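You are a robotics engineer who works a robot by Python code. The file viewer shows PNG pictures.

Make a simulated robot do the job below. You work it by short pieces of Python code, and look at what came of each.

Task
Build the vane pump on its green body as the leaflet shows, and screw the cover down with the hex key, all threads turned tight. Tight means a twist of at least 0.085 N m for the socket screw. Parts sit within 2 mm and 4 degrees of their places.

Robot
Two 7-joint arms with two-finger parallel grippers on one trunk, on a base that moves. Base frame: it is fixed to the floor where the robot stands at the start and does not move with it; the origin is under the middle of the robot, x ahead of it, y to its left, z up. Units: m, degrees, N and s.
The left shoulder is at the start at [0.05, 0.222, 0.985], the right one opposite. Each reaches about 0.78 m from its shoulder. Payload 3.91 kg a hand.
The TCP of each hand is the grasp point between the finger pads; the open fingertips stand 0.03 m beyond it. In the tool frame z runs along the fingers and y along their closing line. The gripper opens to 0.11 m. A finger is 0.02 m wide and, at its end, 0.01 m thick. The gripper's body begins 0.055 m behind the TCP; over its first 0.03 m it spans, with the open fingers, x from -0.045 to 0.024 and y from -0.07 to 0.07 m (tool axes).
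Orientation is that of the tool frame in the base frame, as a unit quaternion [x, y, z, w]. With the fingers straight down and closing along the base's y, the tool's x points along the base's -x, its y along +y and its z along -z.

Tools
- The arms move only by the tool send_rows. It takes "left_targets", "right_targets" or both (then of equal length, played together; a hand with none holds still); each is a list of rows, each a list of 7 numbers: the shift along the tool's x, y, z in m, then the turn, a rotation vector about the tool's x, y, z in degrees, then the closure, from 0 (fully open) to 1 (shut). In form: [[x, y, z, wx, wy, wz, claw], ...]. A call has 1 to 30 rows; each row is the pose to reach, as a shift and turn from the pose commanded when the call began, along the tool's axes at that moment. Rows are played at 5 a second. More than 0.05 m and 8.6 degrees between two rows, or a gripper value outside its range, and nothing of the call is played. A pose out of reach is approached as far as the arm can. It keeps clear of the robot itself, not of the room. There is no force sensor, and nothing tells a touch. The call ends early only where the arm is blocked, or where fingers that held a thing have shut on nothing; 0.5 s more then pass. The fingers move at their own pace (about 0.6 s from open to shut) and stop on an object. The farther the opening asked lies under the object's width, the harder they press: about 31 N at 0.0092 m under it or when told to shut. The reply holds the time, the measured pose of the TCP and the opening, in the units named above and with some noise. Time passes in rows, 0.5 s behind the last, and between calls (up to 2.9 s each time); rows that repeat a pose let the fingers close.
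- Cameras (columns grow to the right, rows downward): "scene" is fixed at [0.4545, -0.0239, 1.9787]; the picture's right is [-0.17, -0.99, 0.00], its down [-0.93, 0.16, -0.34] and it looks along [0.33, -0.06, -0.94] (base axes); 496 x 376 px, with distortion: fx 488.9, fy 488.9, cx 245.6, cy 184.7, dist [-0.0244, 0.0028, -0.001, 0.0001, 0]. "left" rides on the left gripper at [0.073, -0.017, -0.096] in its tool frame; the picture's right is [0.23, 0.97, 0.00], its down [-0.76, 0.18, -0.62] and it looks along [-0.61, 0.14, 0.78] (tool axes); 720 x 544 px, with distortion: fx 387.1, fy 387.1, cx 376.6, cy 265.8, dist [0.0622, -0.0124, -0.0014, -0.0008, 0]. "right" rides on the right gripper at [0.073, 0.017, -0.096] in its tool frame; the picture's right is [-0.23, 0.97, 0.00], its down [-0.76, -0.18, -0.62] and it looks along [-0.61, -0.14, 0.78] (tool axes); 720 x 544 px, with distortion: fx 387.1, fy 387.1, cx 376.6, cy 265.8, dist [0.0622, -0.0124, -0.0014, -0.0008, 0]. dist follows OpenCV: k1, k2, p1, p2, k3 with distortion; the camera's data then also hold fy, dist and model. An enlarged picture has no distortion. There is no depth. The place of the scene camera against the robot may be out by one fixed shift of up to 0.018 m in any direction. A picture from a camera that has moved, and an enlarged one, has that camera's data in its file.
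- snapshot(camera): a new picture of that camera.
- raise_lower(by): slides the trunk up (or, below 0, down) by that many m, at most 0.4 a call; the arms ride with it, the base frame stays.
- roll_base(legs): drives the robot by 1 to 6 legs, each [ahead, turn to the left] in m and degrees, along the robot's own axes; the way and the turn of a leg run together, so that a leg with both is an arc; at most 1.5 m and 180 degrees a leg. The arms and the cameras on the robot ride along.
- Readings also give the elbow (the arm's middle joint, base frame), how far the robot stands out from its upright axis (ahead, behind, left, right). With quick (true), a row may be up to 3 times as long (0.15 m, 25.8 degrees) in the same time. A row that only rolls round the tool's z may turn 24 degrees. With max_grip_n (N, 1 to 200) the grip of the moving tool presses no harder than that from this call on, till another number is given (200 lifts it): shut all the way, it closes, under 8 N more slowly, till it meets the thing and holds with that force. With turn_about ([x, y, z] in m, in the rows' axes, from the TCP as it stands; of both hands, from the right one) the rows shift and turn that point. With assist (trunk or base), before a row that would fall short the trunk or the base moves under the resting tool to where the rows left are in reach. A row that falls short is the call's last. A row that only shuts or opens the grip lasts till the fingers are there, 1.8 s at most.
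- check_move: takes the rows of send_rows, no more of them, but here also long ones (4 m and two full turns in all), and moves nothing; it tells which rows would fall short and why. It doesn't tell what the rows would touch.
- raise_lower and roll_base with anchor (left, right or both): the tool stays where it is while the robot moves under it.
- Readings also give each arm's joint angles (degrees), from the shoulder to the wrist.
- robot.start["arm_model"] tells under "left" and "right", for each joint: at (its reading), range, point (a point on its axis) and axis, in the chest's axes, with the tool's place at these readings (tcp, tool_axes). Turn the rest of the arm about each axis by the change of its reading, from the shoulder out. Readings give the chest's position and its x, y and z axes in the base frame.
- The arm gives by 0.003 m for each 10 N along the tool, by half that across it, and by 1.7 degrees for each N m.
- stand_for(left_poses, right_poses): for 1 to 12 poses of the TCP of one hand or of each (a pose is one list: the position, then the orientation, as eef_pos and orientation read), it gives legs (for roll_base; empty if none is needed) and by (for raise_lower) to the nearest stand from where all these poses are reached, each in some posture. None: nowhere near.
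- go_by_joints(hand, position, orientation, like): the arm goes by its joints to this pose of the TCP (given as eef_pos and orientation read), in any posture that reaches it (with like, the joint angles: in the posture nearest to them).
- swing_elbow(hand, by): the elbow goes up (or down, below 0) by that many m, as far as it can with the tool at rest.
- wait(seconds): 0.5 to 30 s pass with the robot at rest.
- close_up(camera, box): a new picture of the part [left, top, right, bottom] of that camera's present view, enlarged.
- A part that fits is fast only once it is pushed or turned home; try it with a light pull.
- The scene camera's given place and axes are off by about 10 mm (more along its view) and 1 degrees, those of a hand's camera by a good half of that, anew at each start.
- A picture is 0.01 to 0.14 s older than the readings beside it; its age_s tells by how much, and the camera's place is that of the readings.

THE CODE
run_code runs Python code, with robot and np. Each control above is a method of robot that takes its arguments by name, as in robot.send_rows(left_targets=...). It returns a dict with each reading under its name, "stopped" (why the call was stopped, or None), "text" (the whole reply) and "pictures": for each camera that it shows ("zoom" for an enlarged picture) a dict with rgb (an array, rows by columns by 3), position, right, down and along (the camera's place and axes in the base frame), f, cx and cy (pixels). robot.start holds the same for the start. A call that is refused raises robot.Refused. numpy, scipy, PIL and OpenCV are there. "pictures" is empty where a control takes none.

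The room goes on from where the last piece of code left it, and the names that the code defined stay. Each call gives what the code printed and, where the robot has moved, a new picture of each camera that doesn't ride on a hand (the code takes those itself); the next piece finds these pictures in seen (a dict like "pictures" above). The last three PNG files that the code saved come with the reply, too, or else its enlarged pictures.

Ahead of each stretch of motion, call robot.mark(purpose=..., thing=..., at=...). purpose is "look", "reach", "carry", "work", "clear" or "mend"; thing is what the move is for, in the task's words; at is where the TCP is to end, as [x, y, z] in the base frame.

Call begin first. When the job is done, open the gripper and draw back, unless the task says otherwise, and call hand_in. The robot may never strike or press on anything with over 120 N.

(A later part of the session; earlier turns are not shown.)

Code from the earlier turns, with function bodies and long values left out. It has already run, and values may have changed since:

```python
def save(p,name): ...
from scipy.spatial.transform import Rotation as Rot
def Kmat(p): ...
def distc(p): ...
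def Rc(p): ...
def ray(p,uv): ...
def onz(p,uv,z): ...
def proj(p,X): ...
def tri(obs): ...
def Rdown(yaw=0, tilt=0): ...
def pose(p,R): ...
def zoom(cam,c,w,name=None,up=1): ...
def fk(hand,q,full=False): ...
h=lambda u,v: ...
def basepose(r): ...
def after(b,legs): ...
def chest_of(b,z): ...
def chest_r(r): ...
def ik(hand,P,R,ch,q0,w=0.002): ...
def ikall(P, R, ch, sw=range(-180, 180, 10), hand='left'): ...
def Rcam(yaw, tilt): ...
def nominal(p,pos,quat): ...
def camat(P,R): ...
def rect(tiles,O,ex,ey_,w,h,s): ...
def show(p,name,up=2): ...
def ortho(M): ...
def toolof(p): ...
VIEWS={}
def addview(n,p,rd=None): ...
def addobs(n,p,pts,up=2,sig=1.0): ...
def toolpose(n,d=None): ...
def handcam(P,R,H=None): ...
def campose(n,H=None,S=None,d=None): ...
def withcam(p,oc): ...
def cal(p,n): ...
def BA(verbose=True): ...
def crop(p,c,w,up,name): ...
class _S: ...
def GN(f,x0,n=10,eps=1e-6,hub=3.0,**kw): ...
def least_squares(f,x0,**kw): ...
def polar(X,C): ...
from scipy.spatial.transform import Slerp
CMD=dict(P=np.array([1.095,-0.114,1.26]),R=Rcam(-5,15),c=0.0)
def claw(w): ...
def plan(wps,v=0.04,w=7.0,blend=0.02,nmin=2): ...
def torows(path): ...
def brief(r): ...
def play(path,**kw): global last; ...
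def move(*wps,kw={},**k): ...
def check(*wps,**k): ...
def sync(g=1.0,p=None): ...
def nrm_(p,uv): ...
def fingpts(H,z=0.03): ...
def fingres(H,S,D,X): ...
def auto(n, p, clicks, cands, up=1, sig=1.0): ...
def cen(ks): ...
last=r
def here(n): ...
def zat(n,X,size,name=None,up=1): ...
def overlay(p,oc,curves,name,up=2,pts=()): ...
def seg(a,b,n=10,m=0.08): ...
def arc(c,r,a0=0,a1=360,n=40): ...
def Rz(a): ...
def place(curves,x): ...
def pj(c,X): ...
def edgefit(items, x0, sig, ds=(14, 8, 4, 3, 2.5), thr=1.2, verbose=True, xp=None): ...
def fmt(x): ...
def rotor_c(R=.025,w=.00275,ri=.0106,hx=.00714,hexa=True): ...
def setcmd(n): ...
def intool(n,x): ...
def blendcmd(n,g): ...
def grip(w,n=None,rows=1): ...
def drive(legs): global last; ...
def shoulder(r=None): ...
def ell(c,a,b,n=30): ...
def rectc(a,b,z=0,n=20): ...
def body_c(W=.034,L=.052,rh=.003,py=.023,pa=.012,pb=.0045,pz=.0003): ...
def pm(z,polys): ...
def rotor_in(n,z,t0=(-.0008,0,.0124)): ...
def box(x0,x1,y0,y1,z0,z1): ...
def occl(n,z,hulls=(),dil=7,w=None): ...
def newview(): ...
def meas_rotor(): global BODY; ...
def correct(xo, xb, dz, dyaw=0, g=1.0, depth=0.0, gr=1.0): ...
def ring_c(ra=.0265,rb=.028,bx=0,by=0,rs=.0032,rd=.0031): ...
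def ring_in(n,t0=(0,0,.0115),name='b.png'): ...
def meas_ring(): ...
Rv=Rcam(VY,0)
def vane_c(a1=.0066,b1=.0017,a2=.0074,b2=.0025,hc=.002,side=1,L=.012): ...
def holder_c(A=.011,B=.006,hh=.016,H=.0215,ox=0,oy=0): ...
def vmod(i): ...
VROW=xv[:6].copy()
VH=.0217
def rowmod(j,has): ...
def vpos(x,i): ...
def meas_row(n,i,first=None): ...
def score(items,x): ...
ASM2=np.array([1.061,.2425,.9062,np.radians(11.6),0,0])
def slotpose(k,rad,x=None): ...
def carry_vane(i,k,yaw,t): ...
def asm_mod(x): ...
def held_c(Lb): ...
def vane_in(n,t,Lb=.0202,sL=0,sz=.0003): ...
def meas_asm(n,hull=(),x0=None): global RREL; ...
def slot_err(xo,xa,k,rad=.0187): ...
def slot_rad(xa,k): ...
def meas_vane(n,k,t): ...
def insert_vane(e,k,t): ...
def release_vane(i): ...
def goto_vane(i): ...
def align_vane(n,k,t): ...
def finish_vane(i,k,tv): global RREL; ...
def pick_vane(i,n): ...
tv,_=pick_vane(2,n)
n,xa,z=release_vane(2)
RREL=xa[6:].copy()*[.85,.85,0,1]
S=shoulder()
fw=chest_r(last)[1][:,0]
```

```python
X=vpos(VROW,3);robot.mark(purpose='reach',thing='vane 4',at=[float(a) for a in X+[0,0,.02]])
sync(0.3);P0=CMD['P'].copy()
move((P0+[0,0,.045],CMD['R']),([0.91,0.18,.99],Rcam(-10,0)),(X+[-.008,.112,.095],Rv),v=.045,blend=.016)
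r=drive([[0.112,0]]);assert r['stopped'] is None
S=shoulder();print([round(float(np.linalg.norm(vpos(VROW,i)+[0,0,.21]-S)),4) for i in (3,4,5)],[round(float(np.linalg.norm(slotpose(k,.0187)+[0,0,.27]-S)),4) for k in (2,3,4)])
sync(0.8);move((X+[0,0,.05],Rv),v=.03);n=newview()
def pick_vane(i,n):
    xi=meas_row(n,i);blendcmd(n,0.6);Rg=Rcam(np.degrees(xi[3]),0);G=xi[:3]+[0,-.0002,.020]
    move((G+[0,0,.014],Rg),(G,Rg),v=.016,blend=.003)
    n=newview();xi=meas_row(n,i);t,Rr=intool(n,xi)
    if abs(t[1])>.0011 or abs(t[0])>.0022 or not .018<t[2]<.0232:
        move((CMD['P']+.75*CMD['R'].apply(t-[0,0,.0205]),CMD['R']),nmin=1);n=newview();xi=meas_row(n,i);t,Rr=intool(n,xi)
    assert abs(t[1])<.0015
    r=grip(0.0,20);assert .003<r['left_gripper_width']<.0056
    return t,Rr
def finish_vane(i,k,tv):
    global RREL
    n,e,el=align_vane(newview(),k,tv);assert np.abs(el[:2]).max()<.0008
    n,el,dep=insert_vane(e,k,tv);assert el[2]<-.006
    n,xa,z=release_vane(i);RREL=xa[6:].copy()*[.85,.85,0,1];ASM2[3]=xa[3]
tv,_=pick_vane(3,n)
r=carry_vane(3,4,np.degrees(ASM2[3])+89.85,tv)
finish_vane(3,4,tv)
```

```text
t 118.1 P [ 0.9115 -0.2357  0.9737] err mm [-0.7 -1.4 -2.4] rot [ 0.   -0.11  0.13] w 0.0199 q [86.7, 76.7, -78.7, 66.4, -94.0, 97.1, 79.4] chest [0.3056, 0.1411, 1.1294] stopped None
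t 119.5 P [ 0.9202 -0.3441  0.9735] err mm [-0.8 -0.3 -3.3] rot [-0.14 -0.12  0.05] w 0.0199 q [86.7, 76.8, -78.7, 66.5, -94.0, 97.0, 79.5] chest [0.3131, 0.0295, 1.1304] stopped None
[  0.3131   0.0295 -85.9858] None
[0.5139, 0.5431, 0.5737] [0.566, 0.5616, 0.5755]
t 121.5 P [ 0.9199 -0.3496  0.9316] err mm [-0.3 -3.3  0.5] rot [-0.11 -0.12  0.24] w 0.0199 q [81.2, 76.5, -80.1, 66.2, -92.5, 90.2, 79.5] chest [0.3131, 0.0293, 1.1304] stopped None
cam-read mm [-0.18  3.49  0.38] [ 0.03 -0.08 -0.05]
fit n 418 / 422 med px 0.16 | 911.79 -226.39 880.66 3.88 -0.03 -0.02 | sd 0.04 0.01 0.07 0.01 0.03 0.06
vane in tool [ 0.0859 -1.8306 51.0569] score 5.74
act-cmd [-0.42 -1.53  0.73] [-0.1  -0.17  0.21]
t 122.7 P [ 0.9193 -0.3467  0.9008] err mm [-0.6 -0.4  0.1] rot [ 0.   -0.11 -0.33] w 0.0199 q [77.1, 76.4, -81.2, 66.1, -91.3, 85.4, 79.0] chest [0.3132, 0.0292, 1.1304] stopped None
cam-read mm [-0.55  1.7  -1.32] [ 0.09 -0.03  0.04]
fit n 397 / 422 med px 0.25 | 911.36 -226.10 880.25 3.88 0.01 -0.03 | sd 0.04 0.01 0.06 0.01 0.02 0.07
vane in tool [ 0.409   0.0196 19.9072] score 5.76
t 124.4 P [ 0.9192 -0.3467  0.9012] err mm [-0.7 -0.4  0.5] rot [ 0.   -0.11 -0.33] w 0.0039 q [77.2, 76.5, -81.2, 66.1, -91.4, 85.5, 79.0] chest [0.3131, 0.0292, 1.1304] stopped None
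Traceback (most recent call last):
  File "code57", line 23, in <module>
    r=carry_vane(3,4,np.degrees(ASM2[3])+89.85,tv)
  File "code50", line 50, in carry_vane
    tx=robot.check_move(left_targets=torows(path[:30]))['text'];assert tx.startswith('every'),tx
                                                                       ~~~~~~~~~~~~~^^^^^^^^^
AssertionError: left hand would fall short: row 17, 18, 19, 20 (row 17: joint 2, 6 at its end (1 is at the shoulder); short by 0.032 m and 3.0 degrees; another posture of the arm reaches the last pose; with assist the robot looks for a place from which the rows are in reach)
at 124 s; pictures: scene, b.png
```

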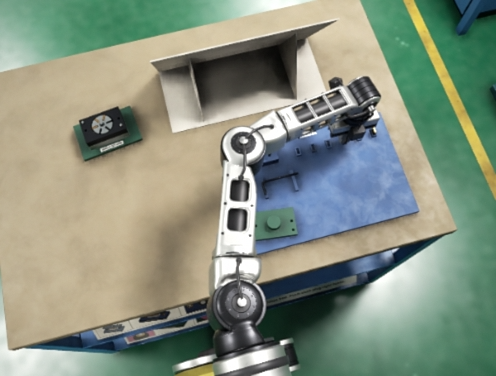

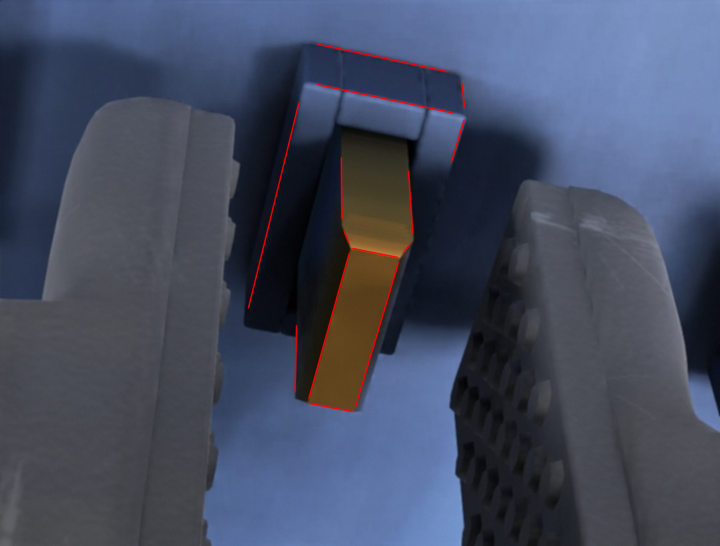

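```python
def carry_vane(i,k,yaw,t):
    T=slotpose(k,.0187);Rs=Rcam(yaw,0);Pg=T-Rs.apply([t[0],0,t[2]+VH])
    robot.mark(purpose='carry',thing='vane %d'%(i+1),at=[float(a) for a in Pg-[0,0,.011]])
    sync(0.3);P0=CMD['P'].copy()
    path=plan([(P0+[0,0,.025],CMD['R'])],v=.014)[:-1]
    sv=dict(CMD);CMD['P']=path[-1][0]
    path+=plan([(P0+[0,0.01,.08],CMD['R']),([0.94,-0.05,.985],Rcam(max(yaw*.5,35),0)),([0.968,0.12,.985],Rcam(max(yaw*.75,40),0)),(Pg+[0,0,.035],Rs),(Pg+[0,0,.013],Rs)],v=.042);CMD.update(sv)
    tx=robot.check_move(left_targets=torows(path[len(path)%2-1::2] if len(path)>30 and len(path)%2==0 else path[::2] if len(path)>30 else path))['text'];assert tx.startswith('every'),tx
    return play(path)
r=carry_vane(3,4,np.degrees(ASM2[3])+89.85,tv)
finish_vane(3,4,tv)
```

```text
t 129.3 P [1.0662 0.2267 0.9604] err mm [ 1.5  3.9 -0.7] rot [ 0.16  0.02 -0.03] w 0.0039 q [86.7, 123.6, -86.5, 28.3, -90.0, 92.0, 92.7] chest [0.313, 0.0292, 1.1308] stopped None
cam-read mm [-0.39  0.1   0.8 ] [0.14 0.07 0.07]
fit n 51 / 51 med px 0.29 | 1065.86 227.50 940.66 102.13 0.10 0.01 20.25 | sd 0.09 0.13 0.26 0.00 0.11 0.15 0.00
vane in hand [ 0.6758  0.0153 20.1408]
fit n 553 / 812 med px 0.46 | 1061.22 241.52 906.69 12.28 0.00 0.01 -0.13 -0.45 -0.11 -0.58 | sd 0.03 0.04 0.11 0.06 0.10 0.10 0.03 0.04 0.09 0.08
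room 17.91
ERR radial,lateral,height mm [-4.26  1.6  12.27] yaw -0.0 tilt [0.1  0.01]
t 130.3 P [1.0657 0.2211 0.9497] err mm [ 1.6  2.1 -1.6] rot [ 0.07  0.09 -0.1 ] w 0.0039 q [88.6, 124.7, -88.2, 31.4, -90.3, 91.1, 94.7] chest [0.3132, 0.0293, 1.1308] stopped None
cam-read mm [-0.54  0.37  0.85] [0.07 0.07 0.03]
fit n 51 / 51 med px 0.15 | 1065.23 222.08 930.14 102.04 0.04 0.11 20.25 | sd 0.09 0.13 0.26 0.00 0.10 0.15 0.00
vane in hand [ 0.7727  0.0043 19.9817]
fit n 548 / 812 med px 0.42 | 1061.45 241.15 906.31 12.24 -0.01 0.01 -0.14 -0.43 -0.10 -0.59 | sd 0.03 0.03 0.10 0.06 0.10 0.10 0.03 0.04 0.08 0.08
room 17.89
ERR radial,lateral,height mm [ 0.51 -0.33  2.14] yaw -0.06 tilt [0.04 0.11]
t 131.5 P [1.0659 0.2213 0.9397] err mm [1.6 1.9 0.6] rot [ 0.25 -0.05 -0.1 ] w 0.0039 q [90.5, 125.3, -90.1, 32.7, -90.6, 89.8, 95.4] chest [0.3133, 0.0293, 1.1308] stopped None
cam-read mm [-1.97 -0.88 -0.33] [-0.07  0.07 -0.03]
fit n 24 / 51 med px 0.19 | 1064.78 221.71 919.56 102.00 0.20 -0.01 20.25 | sd 0.10 0.15 0.28 0.00 0.17 0.16 0.00
vane in hand [ 0.788   0.0262 19.9759]
fit n 519 / 812 med px 0.39 | 1061.21 240.93 907.05 11.46 -0.02 0.01 0.05 -0.20 -0.11 0.09 | sd 0.03 0.04 0.10 0.06 0.10 0.10 0.03 0.05 0.08 0.08
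room 17.66
ERR radial,lateral,height mm [ 0.57 -0.25 -9.19] yaw 0.7 tilt [ 0.2  -0.01]
t 132.1 P [1.0648 0.2201 0.937 ] err mm [ 0.5  0.7 -2.1] rot [ 0.25 -0.05 -0.1 ] w 0.0202 q [90.6, 125.8, -90.3, 33.5, -90.6, 89.7, 95.8] chest [0.3131, 0.0292, 1.1308] stopped None
cam-read mm [-1.9   1.21  2.27] [-0.02 -0.01  0.  ]
fit n 561 / 812 med px 0.36 | 1061.37 240.72 906.49 11.38 -0.02 0.02 0.06 -0.19 -0.13 0.15 | sd 0.03 0.04 0.10 0.06 0.09 0.10 0.03 0.04 0.08 0.08
at 132 s; pictures: scene, a.png, b.png
```

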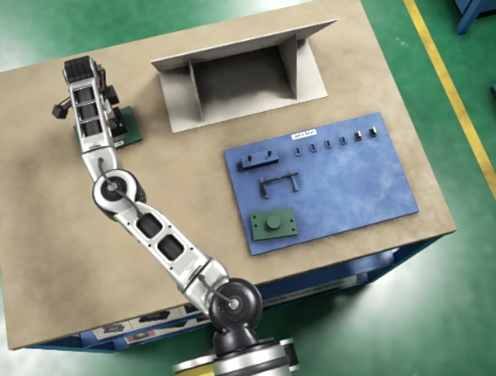

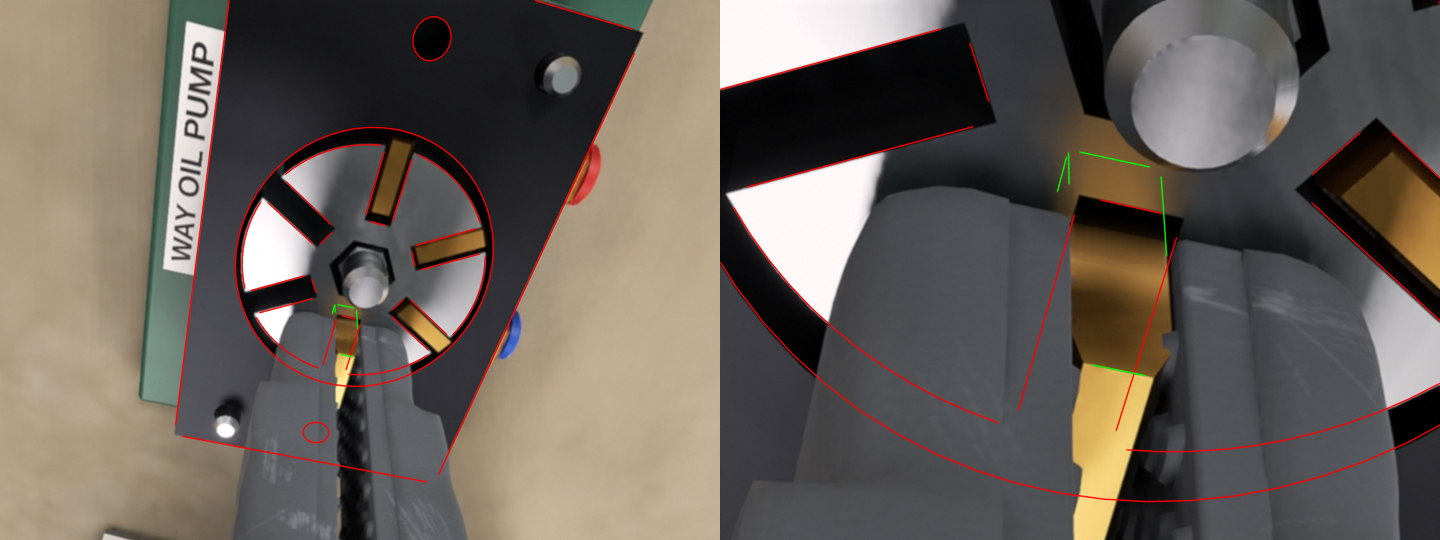

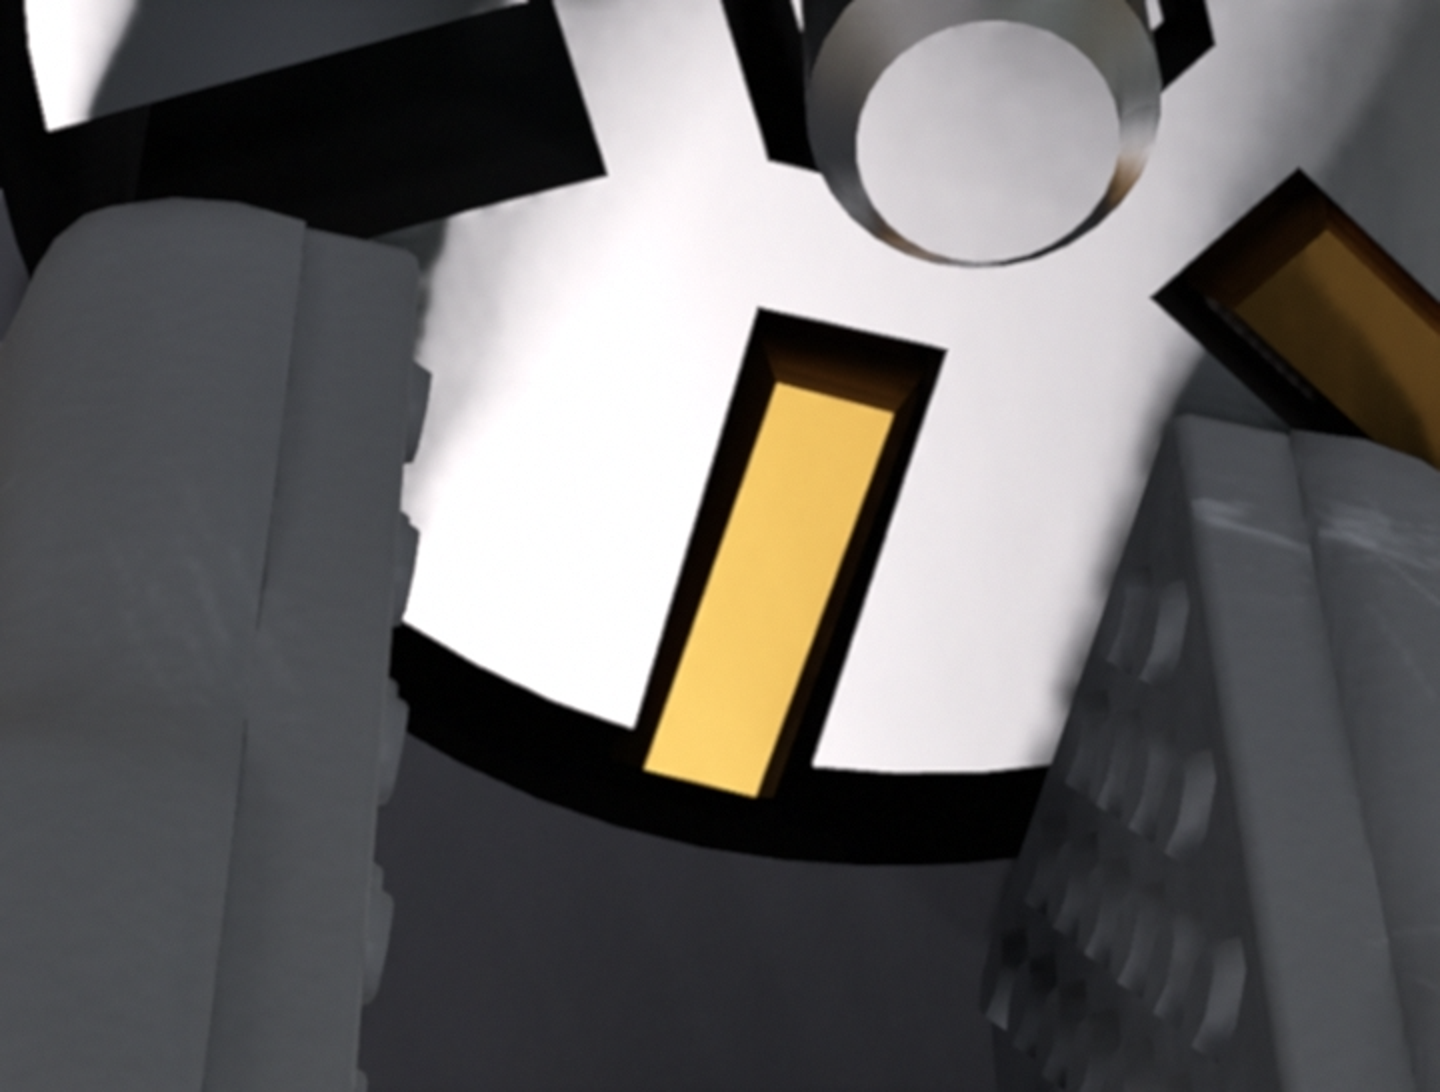

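```python
def goto_vane(i):
    X=vpos(VROW,i);robot.mark(purpose='reach',thing='vane %d'%(i+1),at=[float(a) for a in X+[0,0,.02]])
    sync(0.3);P0=CMD['P'].copy();R0=CMD['R'];M=R0.as_matrix();yaw=np.degrees(np.arctan2(M[1,0],M[0,0]))
    wps=[(P0+[0,0,.042],R0),([0.968,0.12,.985],Rcam(max(yaw*.75,36),0)),([0.94,-0.05,.985],Rcam(max(yaw*.5,28),0)),(X+[0,.025,.085],Rv),(X+[0,0,.07],Rv),(X+[0,0,.05],Rv)]
    t=check(*wps,v=.045,blend=.016);assert t.startswith('every'),t
    move(*wps,v=.045,blend=.016);return newview()
n=goto_vane(4)
tv,_=pick_vane(4,n)
r=carry_vane(4,3,np.degrees(ASM2[3])+29.85,tv)
finish_vane(4,3,tv)
```

```text
t 136.4 P [ 0.9218 -0.3823  0.9327] err mm [-1.1  3.9  1.6] rot [-0.01  0.23  0.01] w 0.0202 q [83.6, 68.2, -81.3, 54.6, -93.3, 91.0, 76.2] chest [0.3133, 0.0283, 1.1296] stopped None
cam-read mm [-1.65 -0.92 -0.45] [-0.01 -0.12  0.03]
fit n 307 / 308 med px 0.17 | 911.85 -225.54 880.64 3.83 -0.00 -0.03 | sd 0.06 0.02 0.11 0.02 0.04 0.08
vane in tool [ 1.537   2.5169 51.8221] score 5.79
act-cmd [-1.96  3.48  1.42] [-0.02  0.16  0.03]
t 137.5 P [ 0.9245 -0.3867  0.8994] err mm [ 2.  -1.3 -1.2] rot [-0.12  0.23  0.18] w 0.0202 q [79.6, 66.8, -81.7, 51.9, -92.2, 86.5, 74.8] chest [0.3133, 0.0282, 1.1296] stopped None
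cam-read mm [-1.24  0.57  2.39] [-0.   -0.04  0.03]
fit n 272 / 308 med px 0.28 | 910.87 -226.78 880.42 3.92 -0.00 -0.06 | sd 0.07 0.02 0.10 0.03 0.04 0.08
vane in tool [-1.9927 -0.1877 20.1662] score 5.59
t 138.6 P [ 0.9246 -0.3867  0.8993] err mm [ 2.1 -1.3 -1.3] rot [-0.12  0.23  0.18] w 0.004 q [79.6, 66.8, -81.6, 51.9, -92.2, 86.5, 74.7] chest [0.3133, 0.0282, 1.1296] stopped None
t 143.6 P [1.0492 0.2289 0.962 ] err mm [ 1.1 -1.6  0.6] rot [0.13 0.3  0.1 ] w 0.0042 q [88.7, 130.2, -85.3, 39.9, -92.5, 93.2, 36.9] chest [0.3118, 0.028, 1.1315] stopped None
cam-read mm [-1.95  1.91  1.56] [ 0.11 -0.14 -0.01]
fit n 43 / 51 med px 0.16 | 1046.53 228.40 942.82 41.32 0.32 0.10 20.25 | sd 0.09 0.14 0.26 0.00 0.14 0.13 0.00
vane in hand [-2.2248  0.0672 19.9657]
fit n 617 / 812 med px 0.4 | 1059.46 241.44 906.93 11.47 0.01 -0.05 -0.16 -0.17 -0.12 0.16 | sd 0.03 0.04 0.10 0.06 0.09 0.10 0.04 0.04 0.09 0.07
room 16.16
ERR radial,lateral,height mm [-0.42  1.14 14.19] yaw 0.0 tilt [0.32 0.1 ]
t 144.8 P [1.0485 0.2283 0.9513] err mm [ 1.3 -2.7  1.6] rot [0.17 0.19 0.1 ] w 0.0042 q [90.5, 130.7, -87.2, 40.8, -92.8, 92.0, 37.4] chest [0.3117, 0.028, 1.1315] stopped None
cam-read mm [-0.26  0.98 -1.57] [ 0.03  0.01 -0.04]
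fit n 43 / 51 med px 0.29 | 1046.69 227.37 930.59 41.30 0.35 0.01 20.25 | sd 0.09 0.14 0.26 0.00 0.14 0.13 0.00
vane in hand [-2.1895  0.0544 19.9237]
fit n 589 / 812 med px 0.39 | 1060.52 240.61 906.66 11.46 -0.01 -0.05 -0.18 -0.18 -0.11 0.16 | sd 0.03 0.04 0.10 0.06 0.09 0.09 0.04 0.04 0.08 0.07
room 16.18
ERR radial,lateral,height mm [0.35 0.71 2.24] yaw -0.01 tilt [0.35 0.01]
t 145.5 P [1.0471 0.2298 0.9481] err mm [ 0.  -1.8 -0.5] rot [0.17 0.19 0.1 ] w 0.0042 q [90.7, 131.0, -87.5, 41.2, -92.8, 91.8, 37.4] chest [0.3117, 0.0279, 1.1315] stopped None
cam-read mm [-1.28  0.81  1.22] [ 0.04  0.01 -0.07]
fit n 44 / 51 med px 0.33 | 1044.81 228.78 928.81 41.29 0.35 -0.01 20.25 | sd 0.09 0.14 0.26 0.00 0.14 0.13 0.00
vane in hand [-2.176   0.0821 19.9042]
fit n 584 / 812 med px 0.35 | 1059.75 240.63 906.76 11.46 -0.00 -0.05 -0.19 -0.19 -0.11 0.15 | sd 0.03 0.04 0.10 0.06 0.09 0.09 0.03 0.04 0.08 0.07
room 16.19
ERR radial,lateral,height mm [ 0.26 -1.05  0.35] yaw -0.02 tilt [ 0.35 -0.01]
t 146.1 P [1.0496 0.2299 0.9475] err mm [ 1.9 -1.2 -1.3] rot [0.13 0.3  0.1 ] w 0.0042 q [90.7, 130.7, -87.5, 40.5, -92.8, 91.8, 37.1] chest [0.3118, 0.0279, 1.1315] stopped None
cam-read mm [-2.23  0.36  0.75] [ 0.03 -0.14  0.01]
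fit n 43 / 51 med px 0.32 | 1046.84 228.64 927.99 41.34 0.33 0.02 20.25 | sd 0.09 0.14 0.26 0.00 0.14 0.13 0.00
vane in hand [-2.164   0.0844 19.8879]
fit n 576 / 812 med px 0.41 | 1060.79 240.79 906.05 11.48 -0.00 -0.04 -0.17 -0.18 -0.11 0.15 | sd 0.03 0.04 0.10 0.06 0.09 0.09 0.04 0.04 0.08 0.07
room 16.18
ERR radial,lateral,height mm [-0.27 -0.18  0.24] yaw 0.0 tilt [0.33 0.02]
t 147.4 P [1.0485 0.2306 0.9382] err mm [ 0.8 -0.3  0. ] rot [0.17 0.19 0.1 ] w 0.0042 q [92.2, 130.7, -89.1, 40.6, -93.0, 90.8, 37.1] chest [0.3117, 0.0279, 1.1315] stopped None
cam-read mm [-0.51 -0.82  1.03] [-0.02 -0.07 -0.02]
fit n 26 / 51 med px 0.56 | 1047.01 228.10 918.65 41.31 0.12 0.14 20.25 | sd 0.11 0.15 0.28 0.00 0.16 0.16 0.00
vane in hand [-2.3096  0.8367 20.0585]
fit n 533 / 812 med px 0.38 | 1060.53 241.11 907.13 11.46 -0.02 -0.05 -0.18 -0.19 -0.10 0.19 | sd 0.03 0.04 0.09 0.07 0.09 0.10 0.04 0.04 0.08 0.07
room 16.18
ERR radial,lateral,height mm [  0.06   0.78 -10.18] yaw 0.01 tilt [0.12 0.14]
t 147.9 P [1.0484 0.2308 0.9383] err mm [ 0.7 -0.1  0.1] rot [0.13 0.3  0.1 ] w 0.02 q [92.2, 130.7, -89.1, 40.6, -93.0, 90.8, 37.2] chest [0.3117, 0.028, 1.1315] stopped None
cam-read mm [-0.47 -0.85  1.03] [ 0.01 -0.19 -0.01]
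fit n 523 / 812 med px 0.38 | 1060.54 241.12 907.17 11.45 -0.01 -0.04 -0.15 -0.23 -0.10 0.21 | sd 0.03 0.04 0.10 0.06 0.09 0.10 0.04 0.04 0.08 0.08
at 148 s; pictures: scene, a.png, b.png
```

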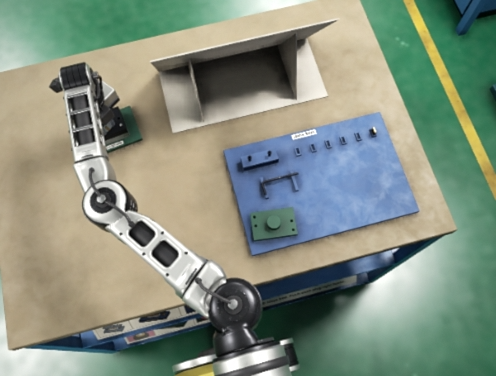

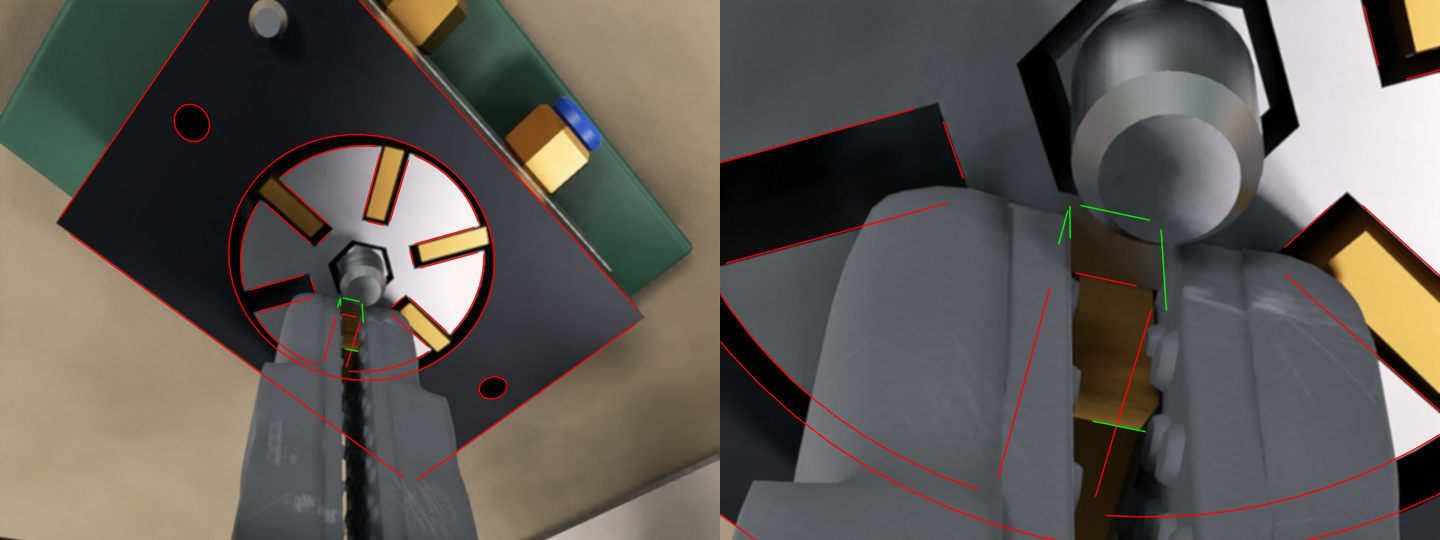

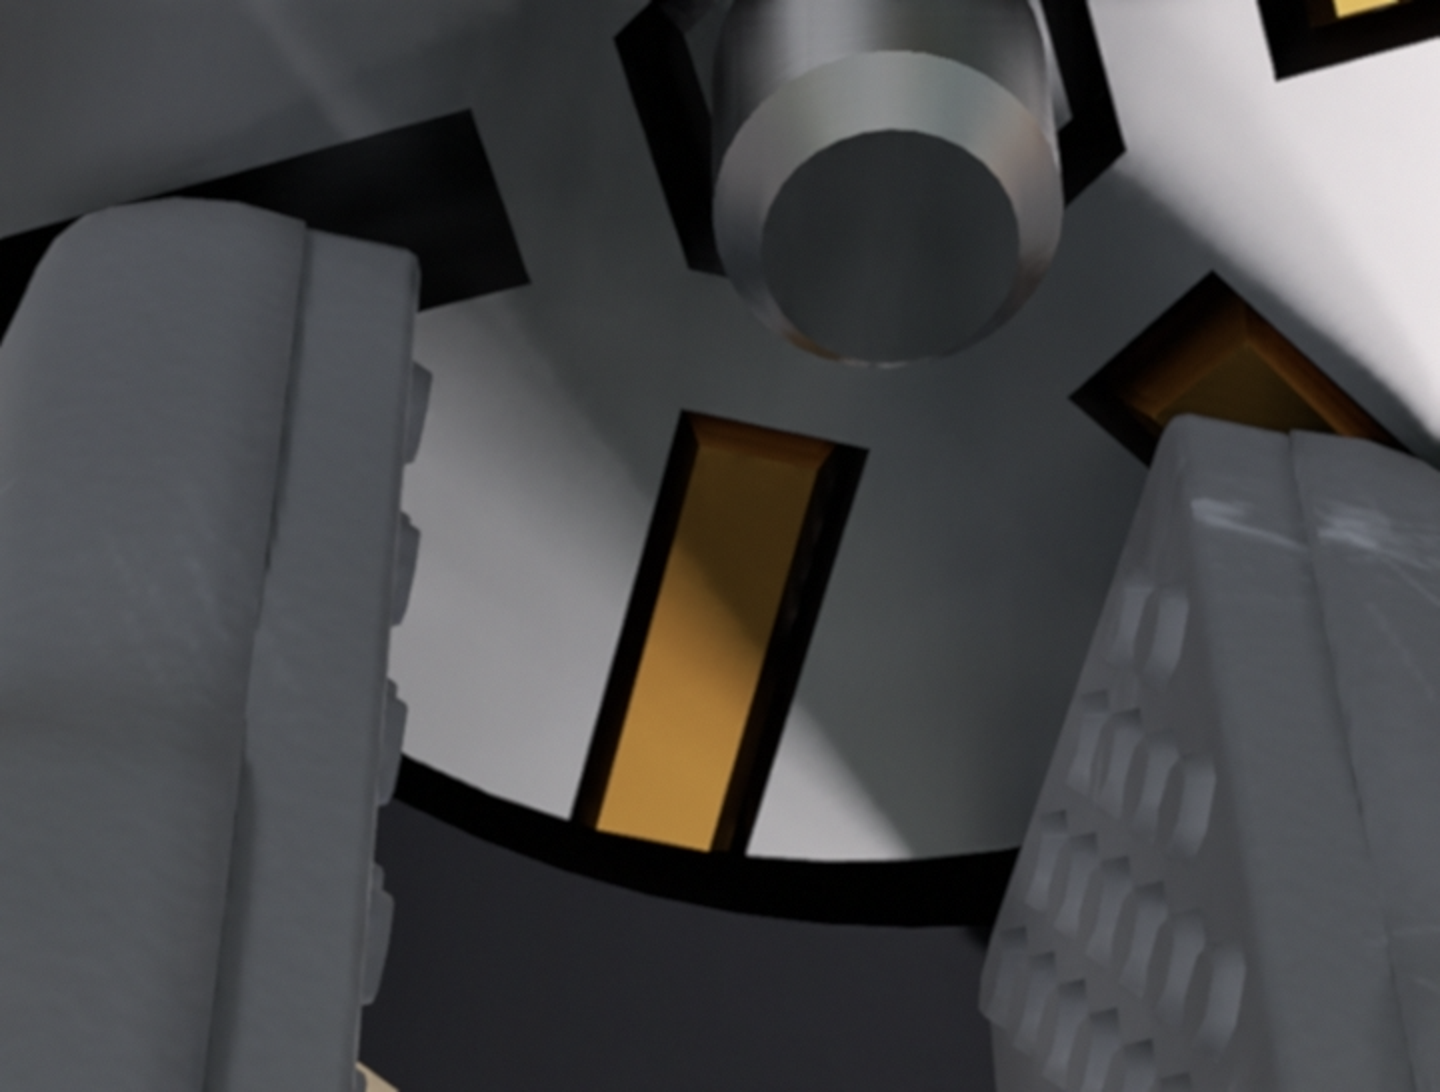

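```python
n=goto_vane(5)
tv,_=pick_vane(5,n)
r=carry_vane(5,2,np.degrees(ASM2[3])-30.15,tv)
finish_vane(5,2,tv)
```

```text
t 152.2 P [ 0.9262 -0.4224  0.9312] err mm [0.6 3.7 0.1] rot [ 0.01 -0.23  0.01] w 0.02 q [84.7, 56.2, -79.9, 35.7, -96.5, 90.8, 69.0] chest [0.3117, 0.028, 1.1315] stopped None
cam-read mm [-1.4   0.02  0.56] [ 0.1  -0.01 -0.07]
fit n 194 / 194 med px 0.22 | 911.53 -225.58 880.45 3.80 0.03 -0.08 | sd 0.11 0.02 0.18 0.04 0.08 0.09
vane in tool [-1.1042  2.7403 51.1039] score 5.83
act-cmd [-0.14  3.76  0.42] [ 0.07 -0.24 -0.03]
t 153.3 P [ 0.9256 -0.4288  0.8996] err mm [ 0.8 -3.5 -0.8] rot [ 0.01 -0.23  0.1 ] w 0.02 q [81.2, 53.7, -79.7, 31.7, -95.6, 87.2, 67.5] chest [0.3117, 0.0279, 1.1315] stopped None
cam-read mm [-1.47  1.39  1.14] [-0.03 -0.07  0.02]
fit n 186 / 194 med px 0.41 | 911.70 -225.87 879.39 3.82 -0.02 -0.09 | sd 0.12 0.02 0.18 0.05 0.08 0.09
vane in tool [ 0.2624 -2.6723 20.6964] score 5.77
t 154.0 P [ 0.9259 -0.4264  0.9009] err mm [ 1.  -3.1  0.7] rot [ 0.01 -0.34  0.1 ] w 0.02 q [81.0, 54.7, -79.7, 33.2, -95.6, 87.2, 68.1] chest [0.3118, 0.028, 1.1315] stopped None
cam-read mm [-1.78  0.79  0.99] [0.07 0.04 0.  ]
fit n 192 / 194 med px 0.43 | 911.32 -226.41 880.52 3.83 -0.01 -0.09 | sd 0.13 0.02 0.18 0.05 0.08 0.09
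vane in tool [-0.4609 -0.0551 20.826 ] score 5.62
t 155.1 P [ 0.9263 -0.4266  0.9014] err mm [ 1.4 -3.3  1.2] rot [0.11 0.23 0.21] w 0.0038 q [81.1, 54.1, -79.6, 31.8, -95.3, 87.4, 67.3] chest [0.3117, 0.0279, 1.1315] stopped None
t 161.3 P [1.0459 0.2431 0.9598] err mm [ 2.5 -4.2 -2.2] rot [-0.09  0.13  0.06] w 0.0042 q [88.2, 130.8, -85.9, 37.9, -91.5, 92.8, -25.6] chest [0.3129, 0.0288, 1.131] stopped None
cam-read mm [-1.86  0.62  0.84] [ 0.05  0.05 -0.05]
fit n 50 / 51 med px 0.17 | 1044.49 243.45 939.47 -18.67 -0.06 0.07 20.25 | sd 0.16 0.05 0.26 0.00 0.15 0.11 0.00
vane in hand [-0.424   0.0784 20.7482]
fit n 602 / 812 med px 0.28 | 1060.18 240.35 906.72 11.30 -0.02 -0.06 -0.17 -0.08 -0.11 0.19 | sd 0.04 0.02 0.10 0.05 0.09 0.09 0.04 0.03 0.08 0.07
room 16.08
ERR radial,lateral,height mm [-2.77  2.17 11.05] yaw 0.17 tilt [-0.06  0.07]
t 162.5 P [1.0433 0.2474 0.953 ] err mm [ 1.5 -2.5 -0.5] rot [0.   0.   0.17] w 0.0042 q [89.3, 131.5, -87.0, 38.3, -91.6, 92.0, -25.7] chest [0.3128, 0.0288, 1.131] stopped None
cam-read mm [-0.76  1.14 -0.71] [-0.02 -0.   -0.  ]
fit n 50 / 51 med px 0.19 | 1042.54 248.03 931.95 -18.53 -0.05 -0.16 20.25 | sd 0.16 0.05 0.27 0.00 0.15 0.11 0.00
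vane in hand [-0.3825  0.0658 20.6942]
fit n 594 / 812 med px 0.31 | 1060.33 241.60 906.53 11.35 -0.01 -0.09 -0.15 -0.08 -0.11 0.20 | sd 0.04 0.02 0.09 0.06 0.09 0.09 0.04 0.03 0.08 0.07
room 16.06
ERR radial,lateral,height mm [ 0.22 -0.35  3.72] yaw 0.27 tilt [-0.05 -0.16]
t 163.8 P [1.0435 0.2472 0.9372] err mm [ 1.6 -2.4 -1.5] rot [0.02 0.11 0.17] w 0.0042 q [91.3, 131.7, -89.2, 38.9, -92.0, 90.6, -25.3] chest [0.3129, 0.0289, 1.131] stopped None
cam-read mm [-1.75  0.03  2.65] [ 0.03 -0.01  0.02]
fit n 19 / 51 med px 0.06 | 1042.09 247.25 917.70 -18.52 0.03 0.11 20.25 | sd 0.18 0.06 0.29 0.00 0.17 0.15 0.00
vane in hand [-0.4798  0.136  20.8235]
fit n 545 / 812 med px 0.26 | 1060.21 241.67 906.92 11.65 0.00 -0.07 -0.22 -0.14 -0.10 -0.03 | sd 0.04 0.02 0.09 0.06 0.08 0.09 0.04 0.03 0.08 0.07
room 16.11
ERR radial,lateral,height mm [  0.35   0.46 -10.92] yaw -0.02 tilt [0.03 0.11]
t 164.3 P [1.0434 0.2472 0.9372] err mm [ 1.5 -2.4 -1.5] rot [0.02 0.11 0.17] w 0.0202 q [91.3, 131.7, -89.2, 38.9, -92.0, 90.6, -25.3] chest [0.3128, 0.0288, 1.131] stopped None
cam-read mm [-1.64  0.03  2.64] [ 0.03 -0.01  0.02]
fit n 567 / 812 med px 0.27 | 1060.21 241.75 906.97 11.68 0.00 -0.05 -0.19 -0.13 -0.12 -0.08 | sd 0.04 0.02 0.09 0.06 0.08 0.09 0.04 0.03 0.08 0.07
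at 164 s; pictures: scene, a.png, b.png
```

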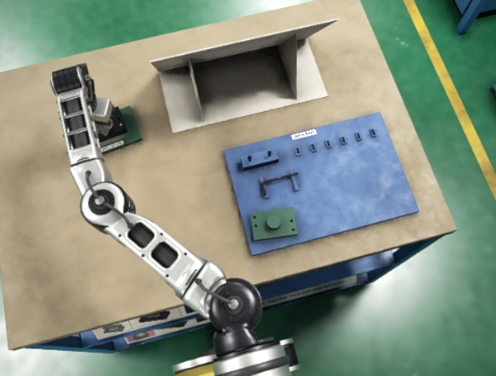

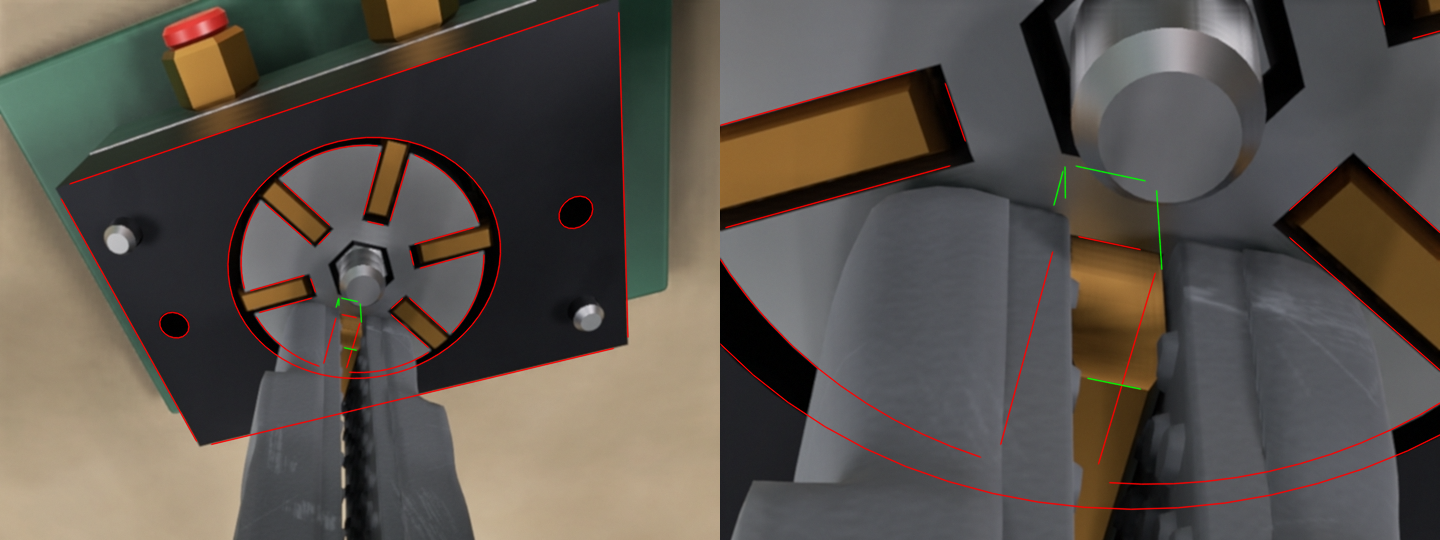

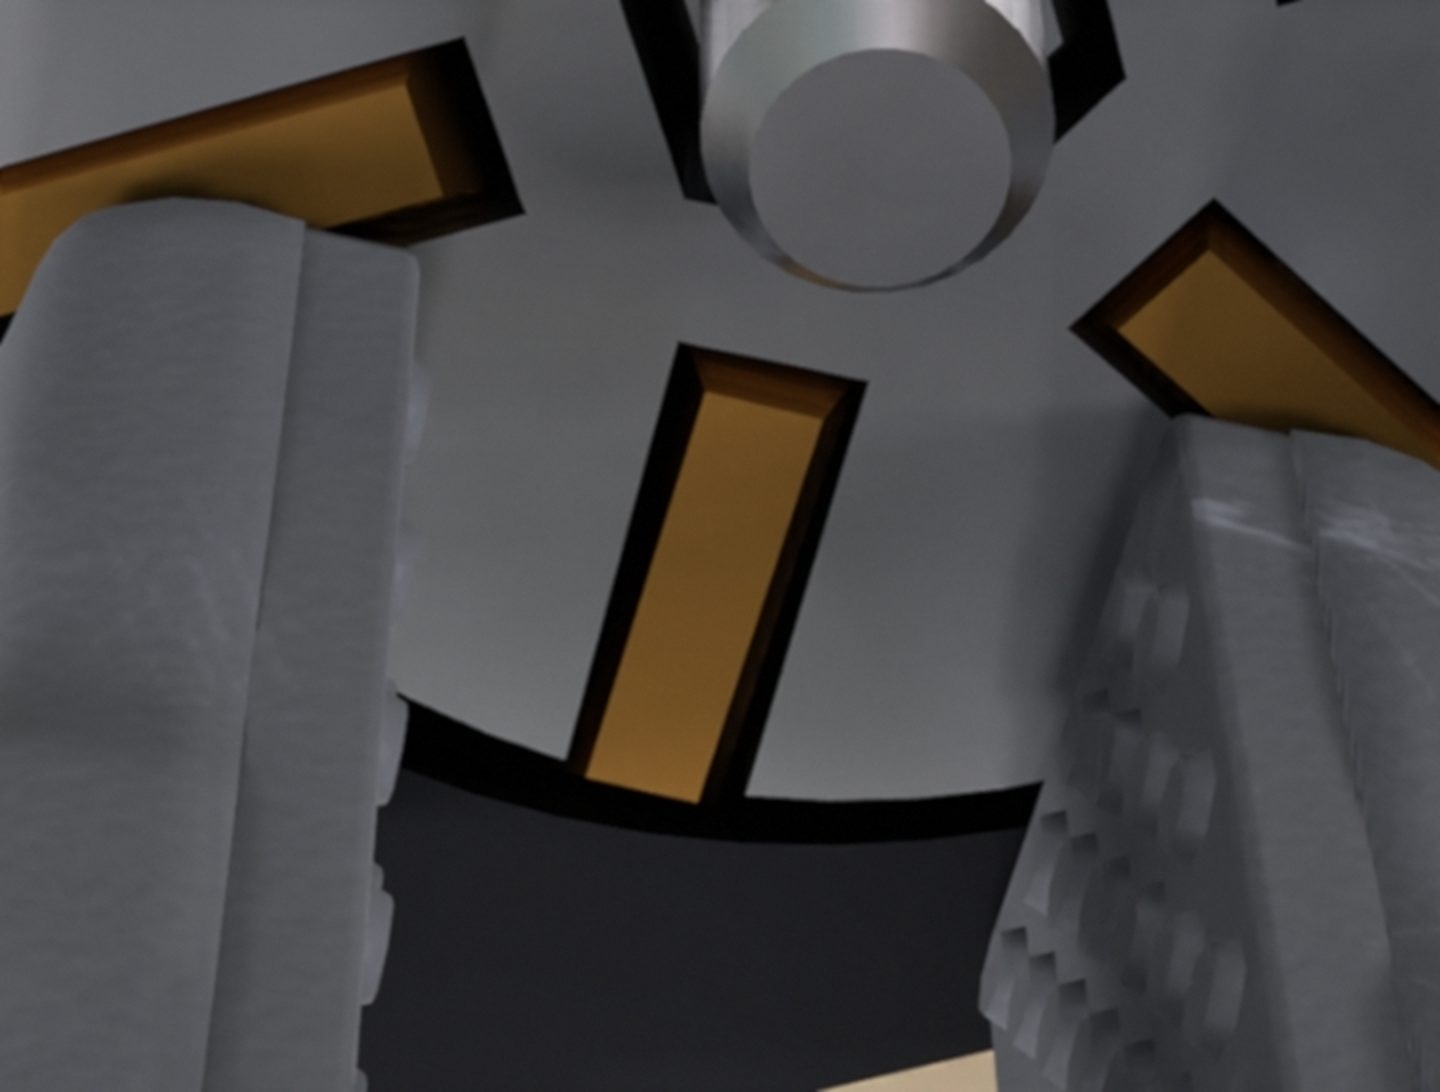

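```python
sync(0.5);P0=CMD['P'].copy()
move((P0+[0,0,.04],CMD['R']),([1.0,0.19,1.0],CMD['R'],claw(.04)),v=.04,blend=.012)
COV=np.r_[cen(['ch1','ch2','ch3','ch4']),np.radians(-2.85),0,0];print(COV)
robot.mark(purpose='reach',thing='cover',at=[float(COV[0]),float(COV[1]),0.891])
r=robot.roll_base(legs=[[-0.17,0]],anchor='left');last=r;brief(r);print(basepose(r),shoulder());assert r['stopped'] is None
sync(0.8);Rg=Rcam(-92.85,0)
wps=[([0.88,0.08,1.0],Rcam(-45,0),claw(.07)),(COV[:3]+[0.01,0.015,.12],Rg,claw(.088)),(COV[:3]+[0,0,.075],Rg)]
t=check(*wps);print(t);assert t.startswith('every')
move(*wps,v=.045);n=newview();save(VIEWS[n]['p'],'a.png')
def cover_c(W=.034,L=.052,rs=.0033,rd=.0032,rb=.017,hb=.016):
    return rectc(W,L,0,24)+[arc([0,.043,0],rs,n=20),arc([0,-.043,0],rs,n=20),arc([.022,.043,0],rd,n=20),arc([-.022,-.043,0],rd,n=20),arc([0,0,hb],rb,n=50)]
zg=zat(n,COV[:3]+Rg.apply([.01,0,0]),0.125)
xc=edgefit([(cal(zg,n),lambda x:place(cover_c(*x[6:]),x),occl(n,zg))],np.r_[COV,.034,.052,.0033,.0032,.017,.016],[.003,.003,.003,.05,.003,.003,.0005,.0005,.001,.001,.002,.002],ds=(12,8,4,2.5,2))
overlay(zg,campose(n),[place(cover_c(*xc[6:]),xc)],'b.png');blendcmd(n,0)
zS3=zoom('scene',(106,126),62,'c.png',2)
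```

```text
t 165.9 P [1.0013 0.1898 0.9989] err mm [ 1.3 -0.2 -1.1] rot [-0.03 -0.17 -0.38] w 0.0401 q [86.4, 142.7, -80.2, 68.9, -90.1, 98.0, -6.4] chest [0.3129, 0.0289, 1.1315] stopped None
[ 0.7387 -0.1266  0.8699 -0.0497  0.      0.    ]
t 169.8 P [1.0008 0.1912 0.998 ] err mm [ 0.8  1.2 -2. ] rot [-0.03 -0.17 -0.25] w 0.0401 q [85.1, 127.5, -78.6, 78.3, -88.6, 97.9, 18.3] chest [0.3013, 0.1989, 1.1307] stopped None
[  0.3013   0.1989 -85.894 ] [0.5265 0.1649 1.1307]
every row is in reach
t 172.9 P [ 0.7406 -0.1253  0.9467] err mm [1.9 1.3 1.8] rot [-0.17 -0.16 -0.15] w 0.0884 q [78.0, 86.7, -76.4, 111.9, -90.3, 91.6, 18.1] chest [0.3013, 0.1992, 1.1305] stopped None
cam-read mm [-0.92  0.24 -0.2 ] [-0.1  -0.11  0.03]
fit n 216 / 226 med px 0.13 | 739.99 -125.09 870.46 -2.96 -0.03 -0.01 34.01 51.93 3.35 3.25 16.98 14.41 | sd 0.05 0.10 0.28 0.06 0.15 0.14 0.08 0.08 0.06 0.06 0.07 0.24
act-cmd [1.46 1.44 1.73] [-0.22 -0.23 -0.13]
at 173 s; pictures: scene, a.png, b.png, c.png
```

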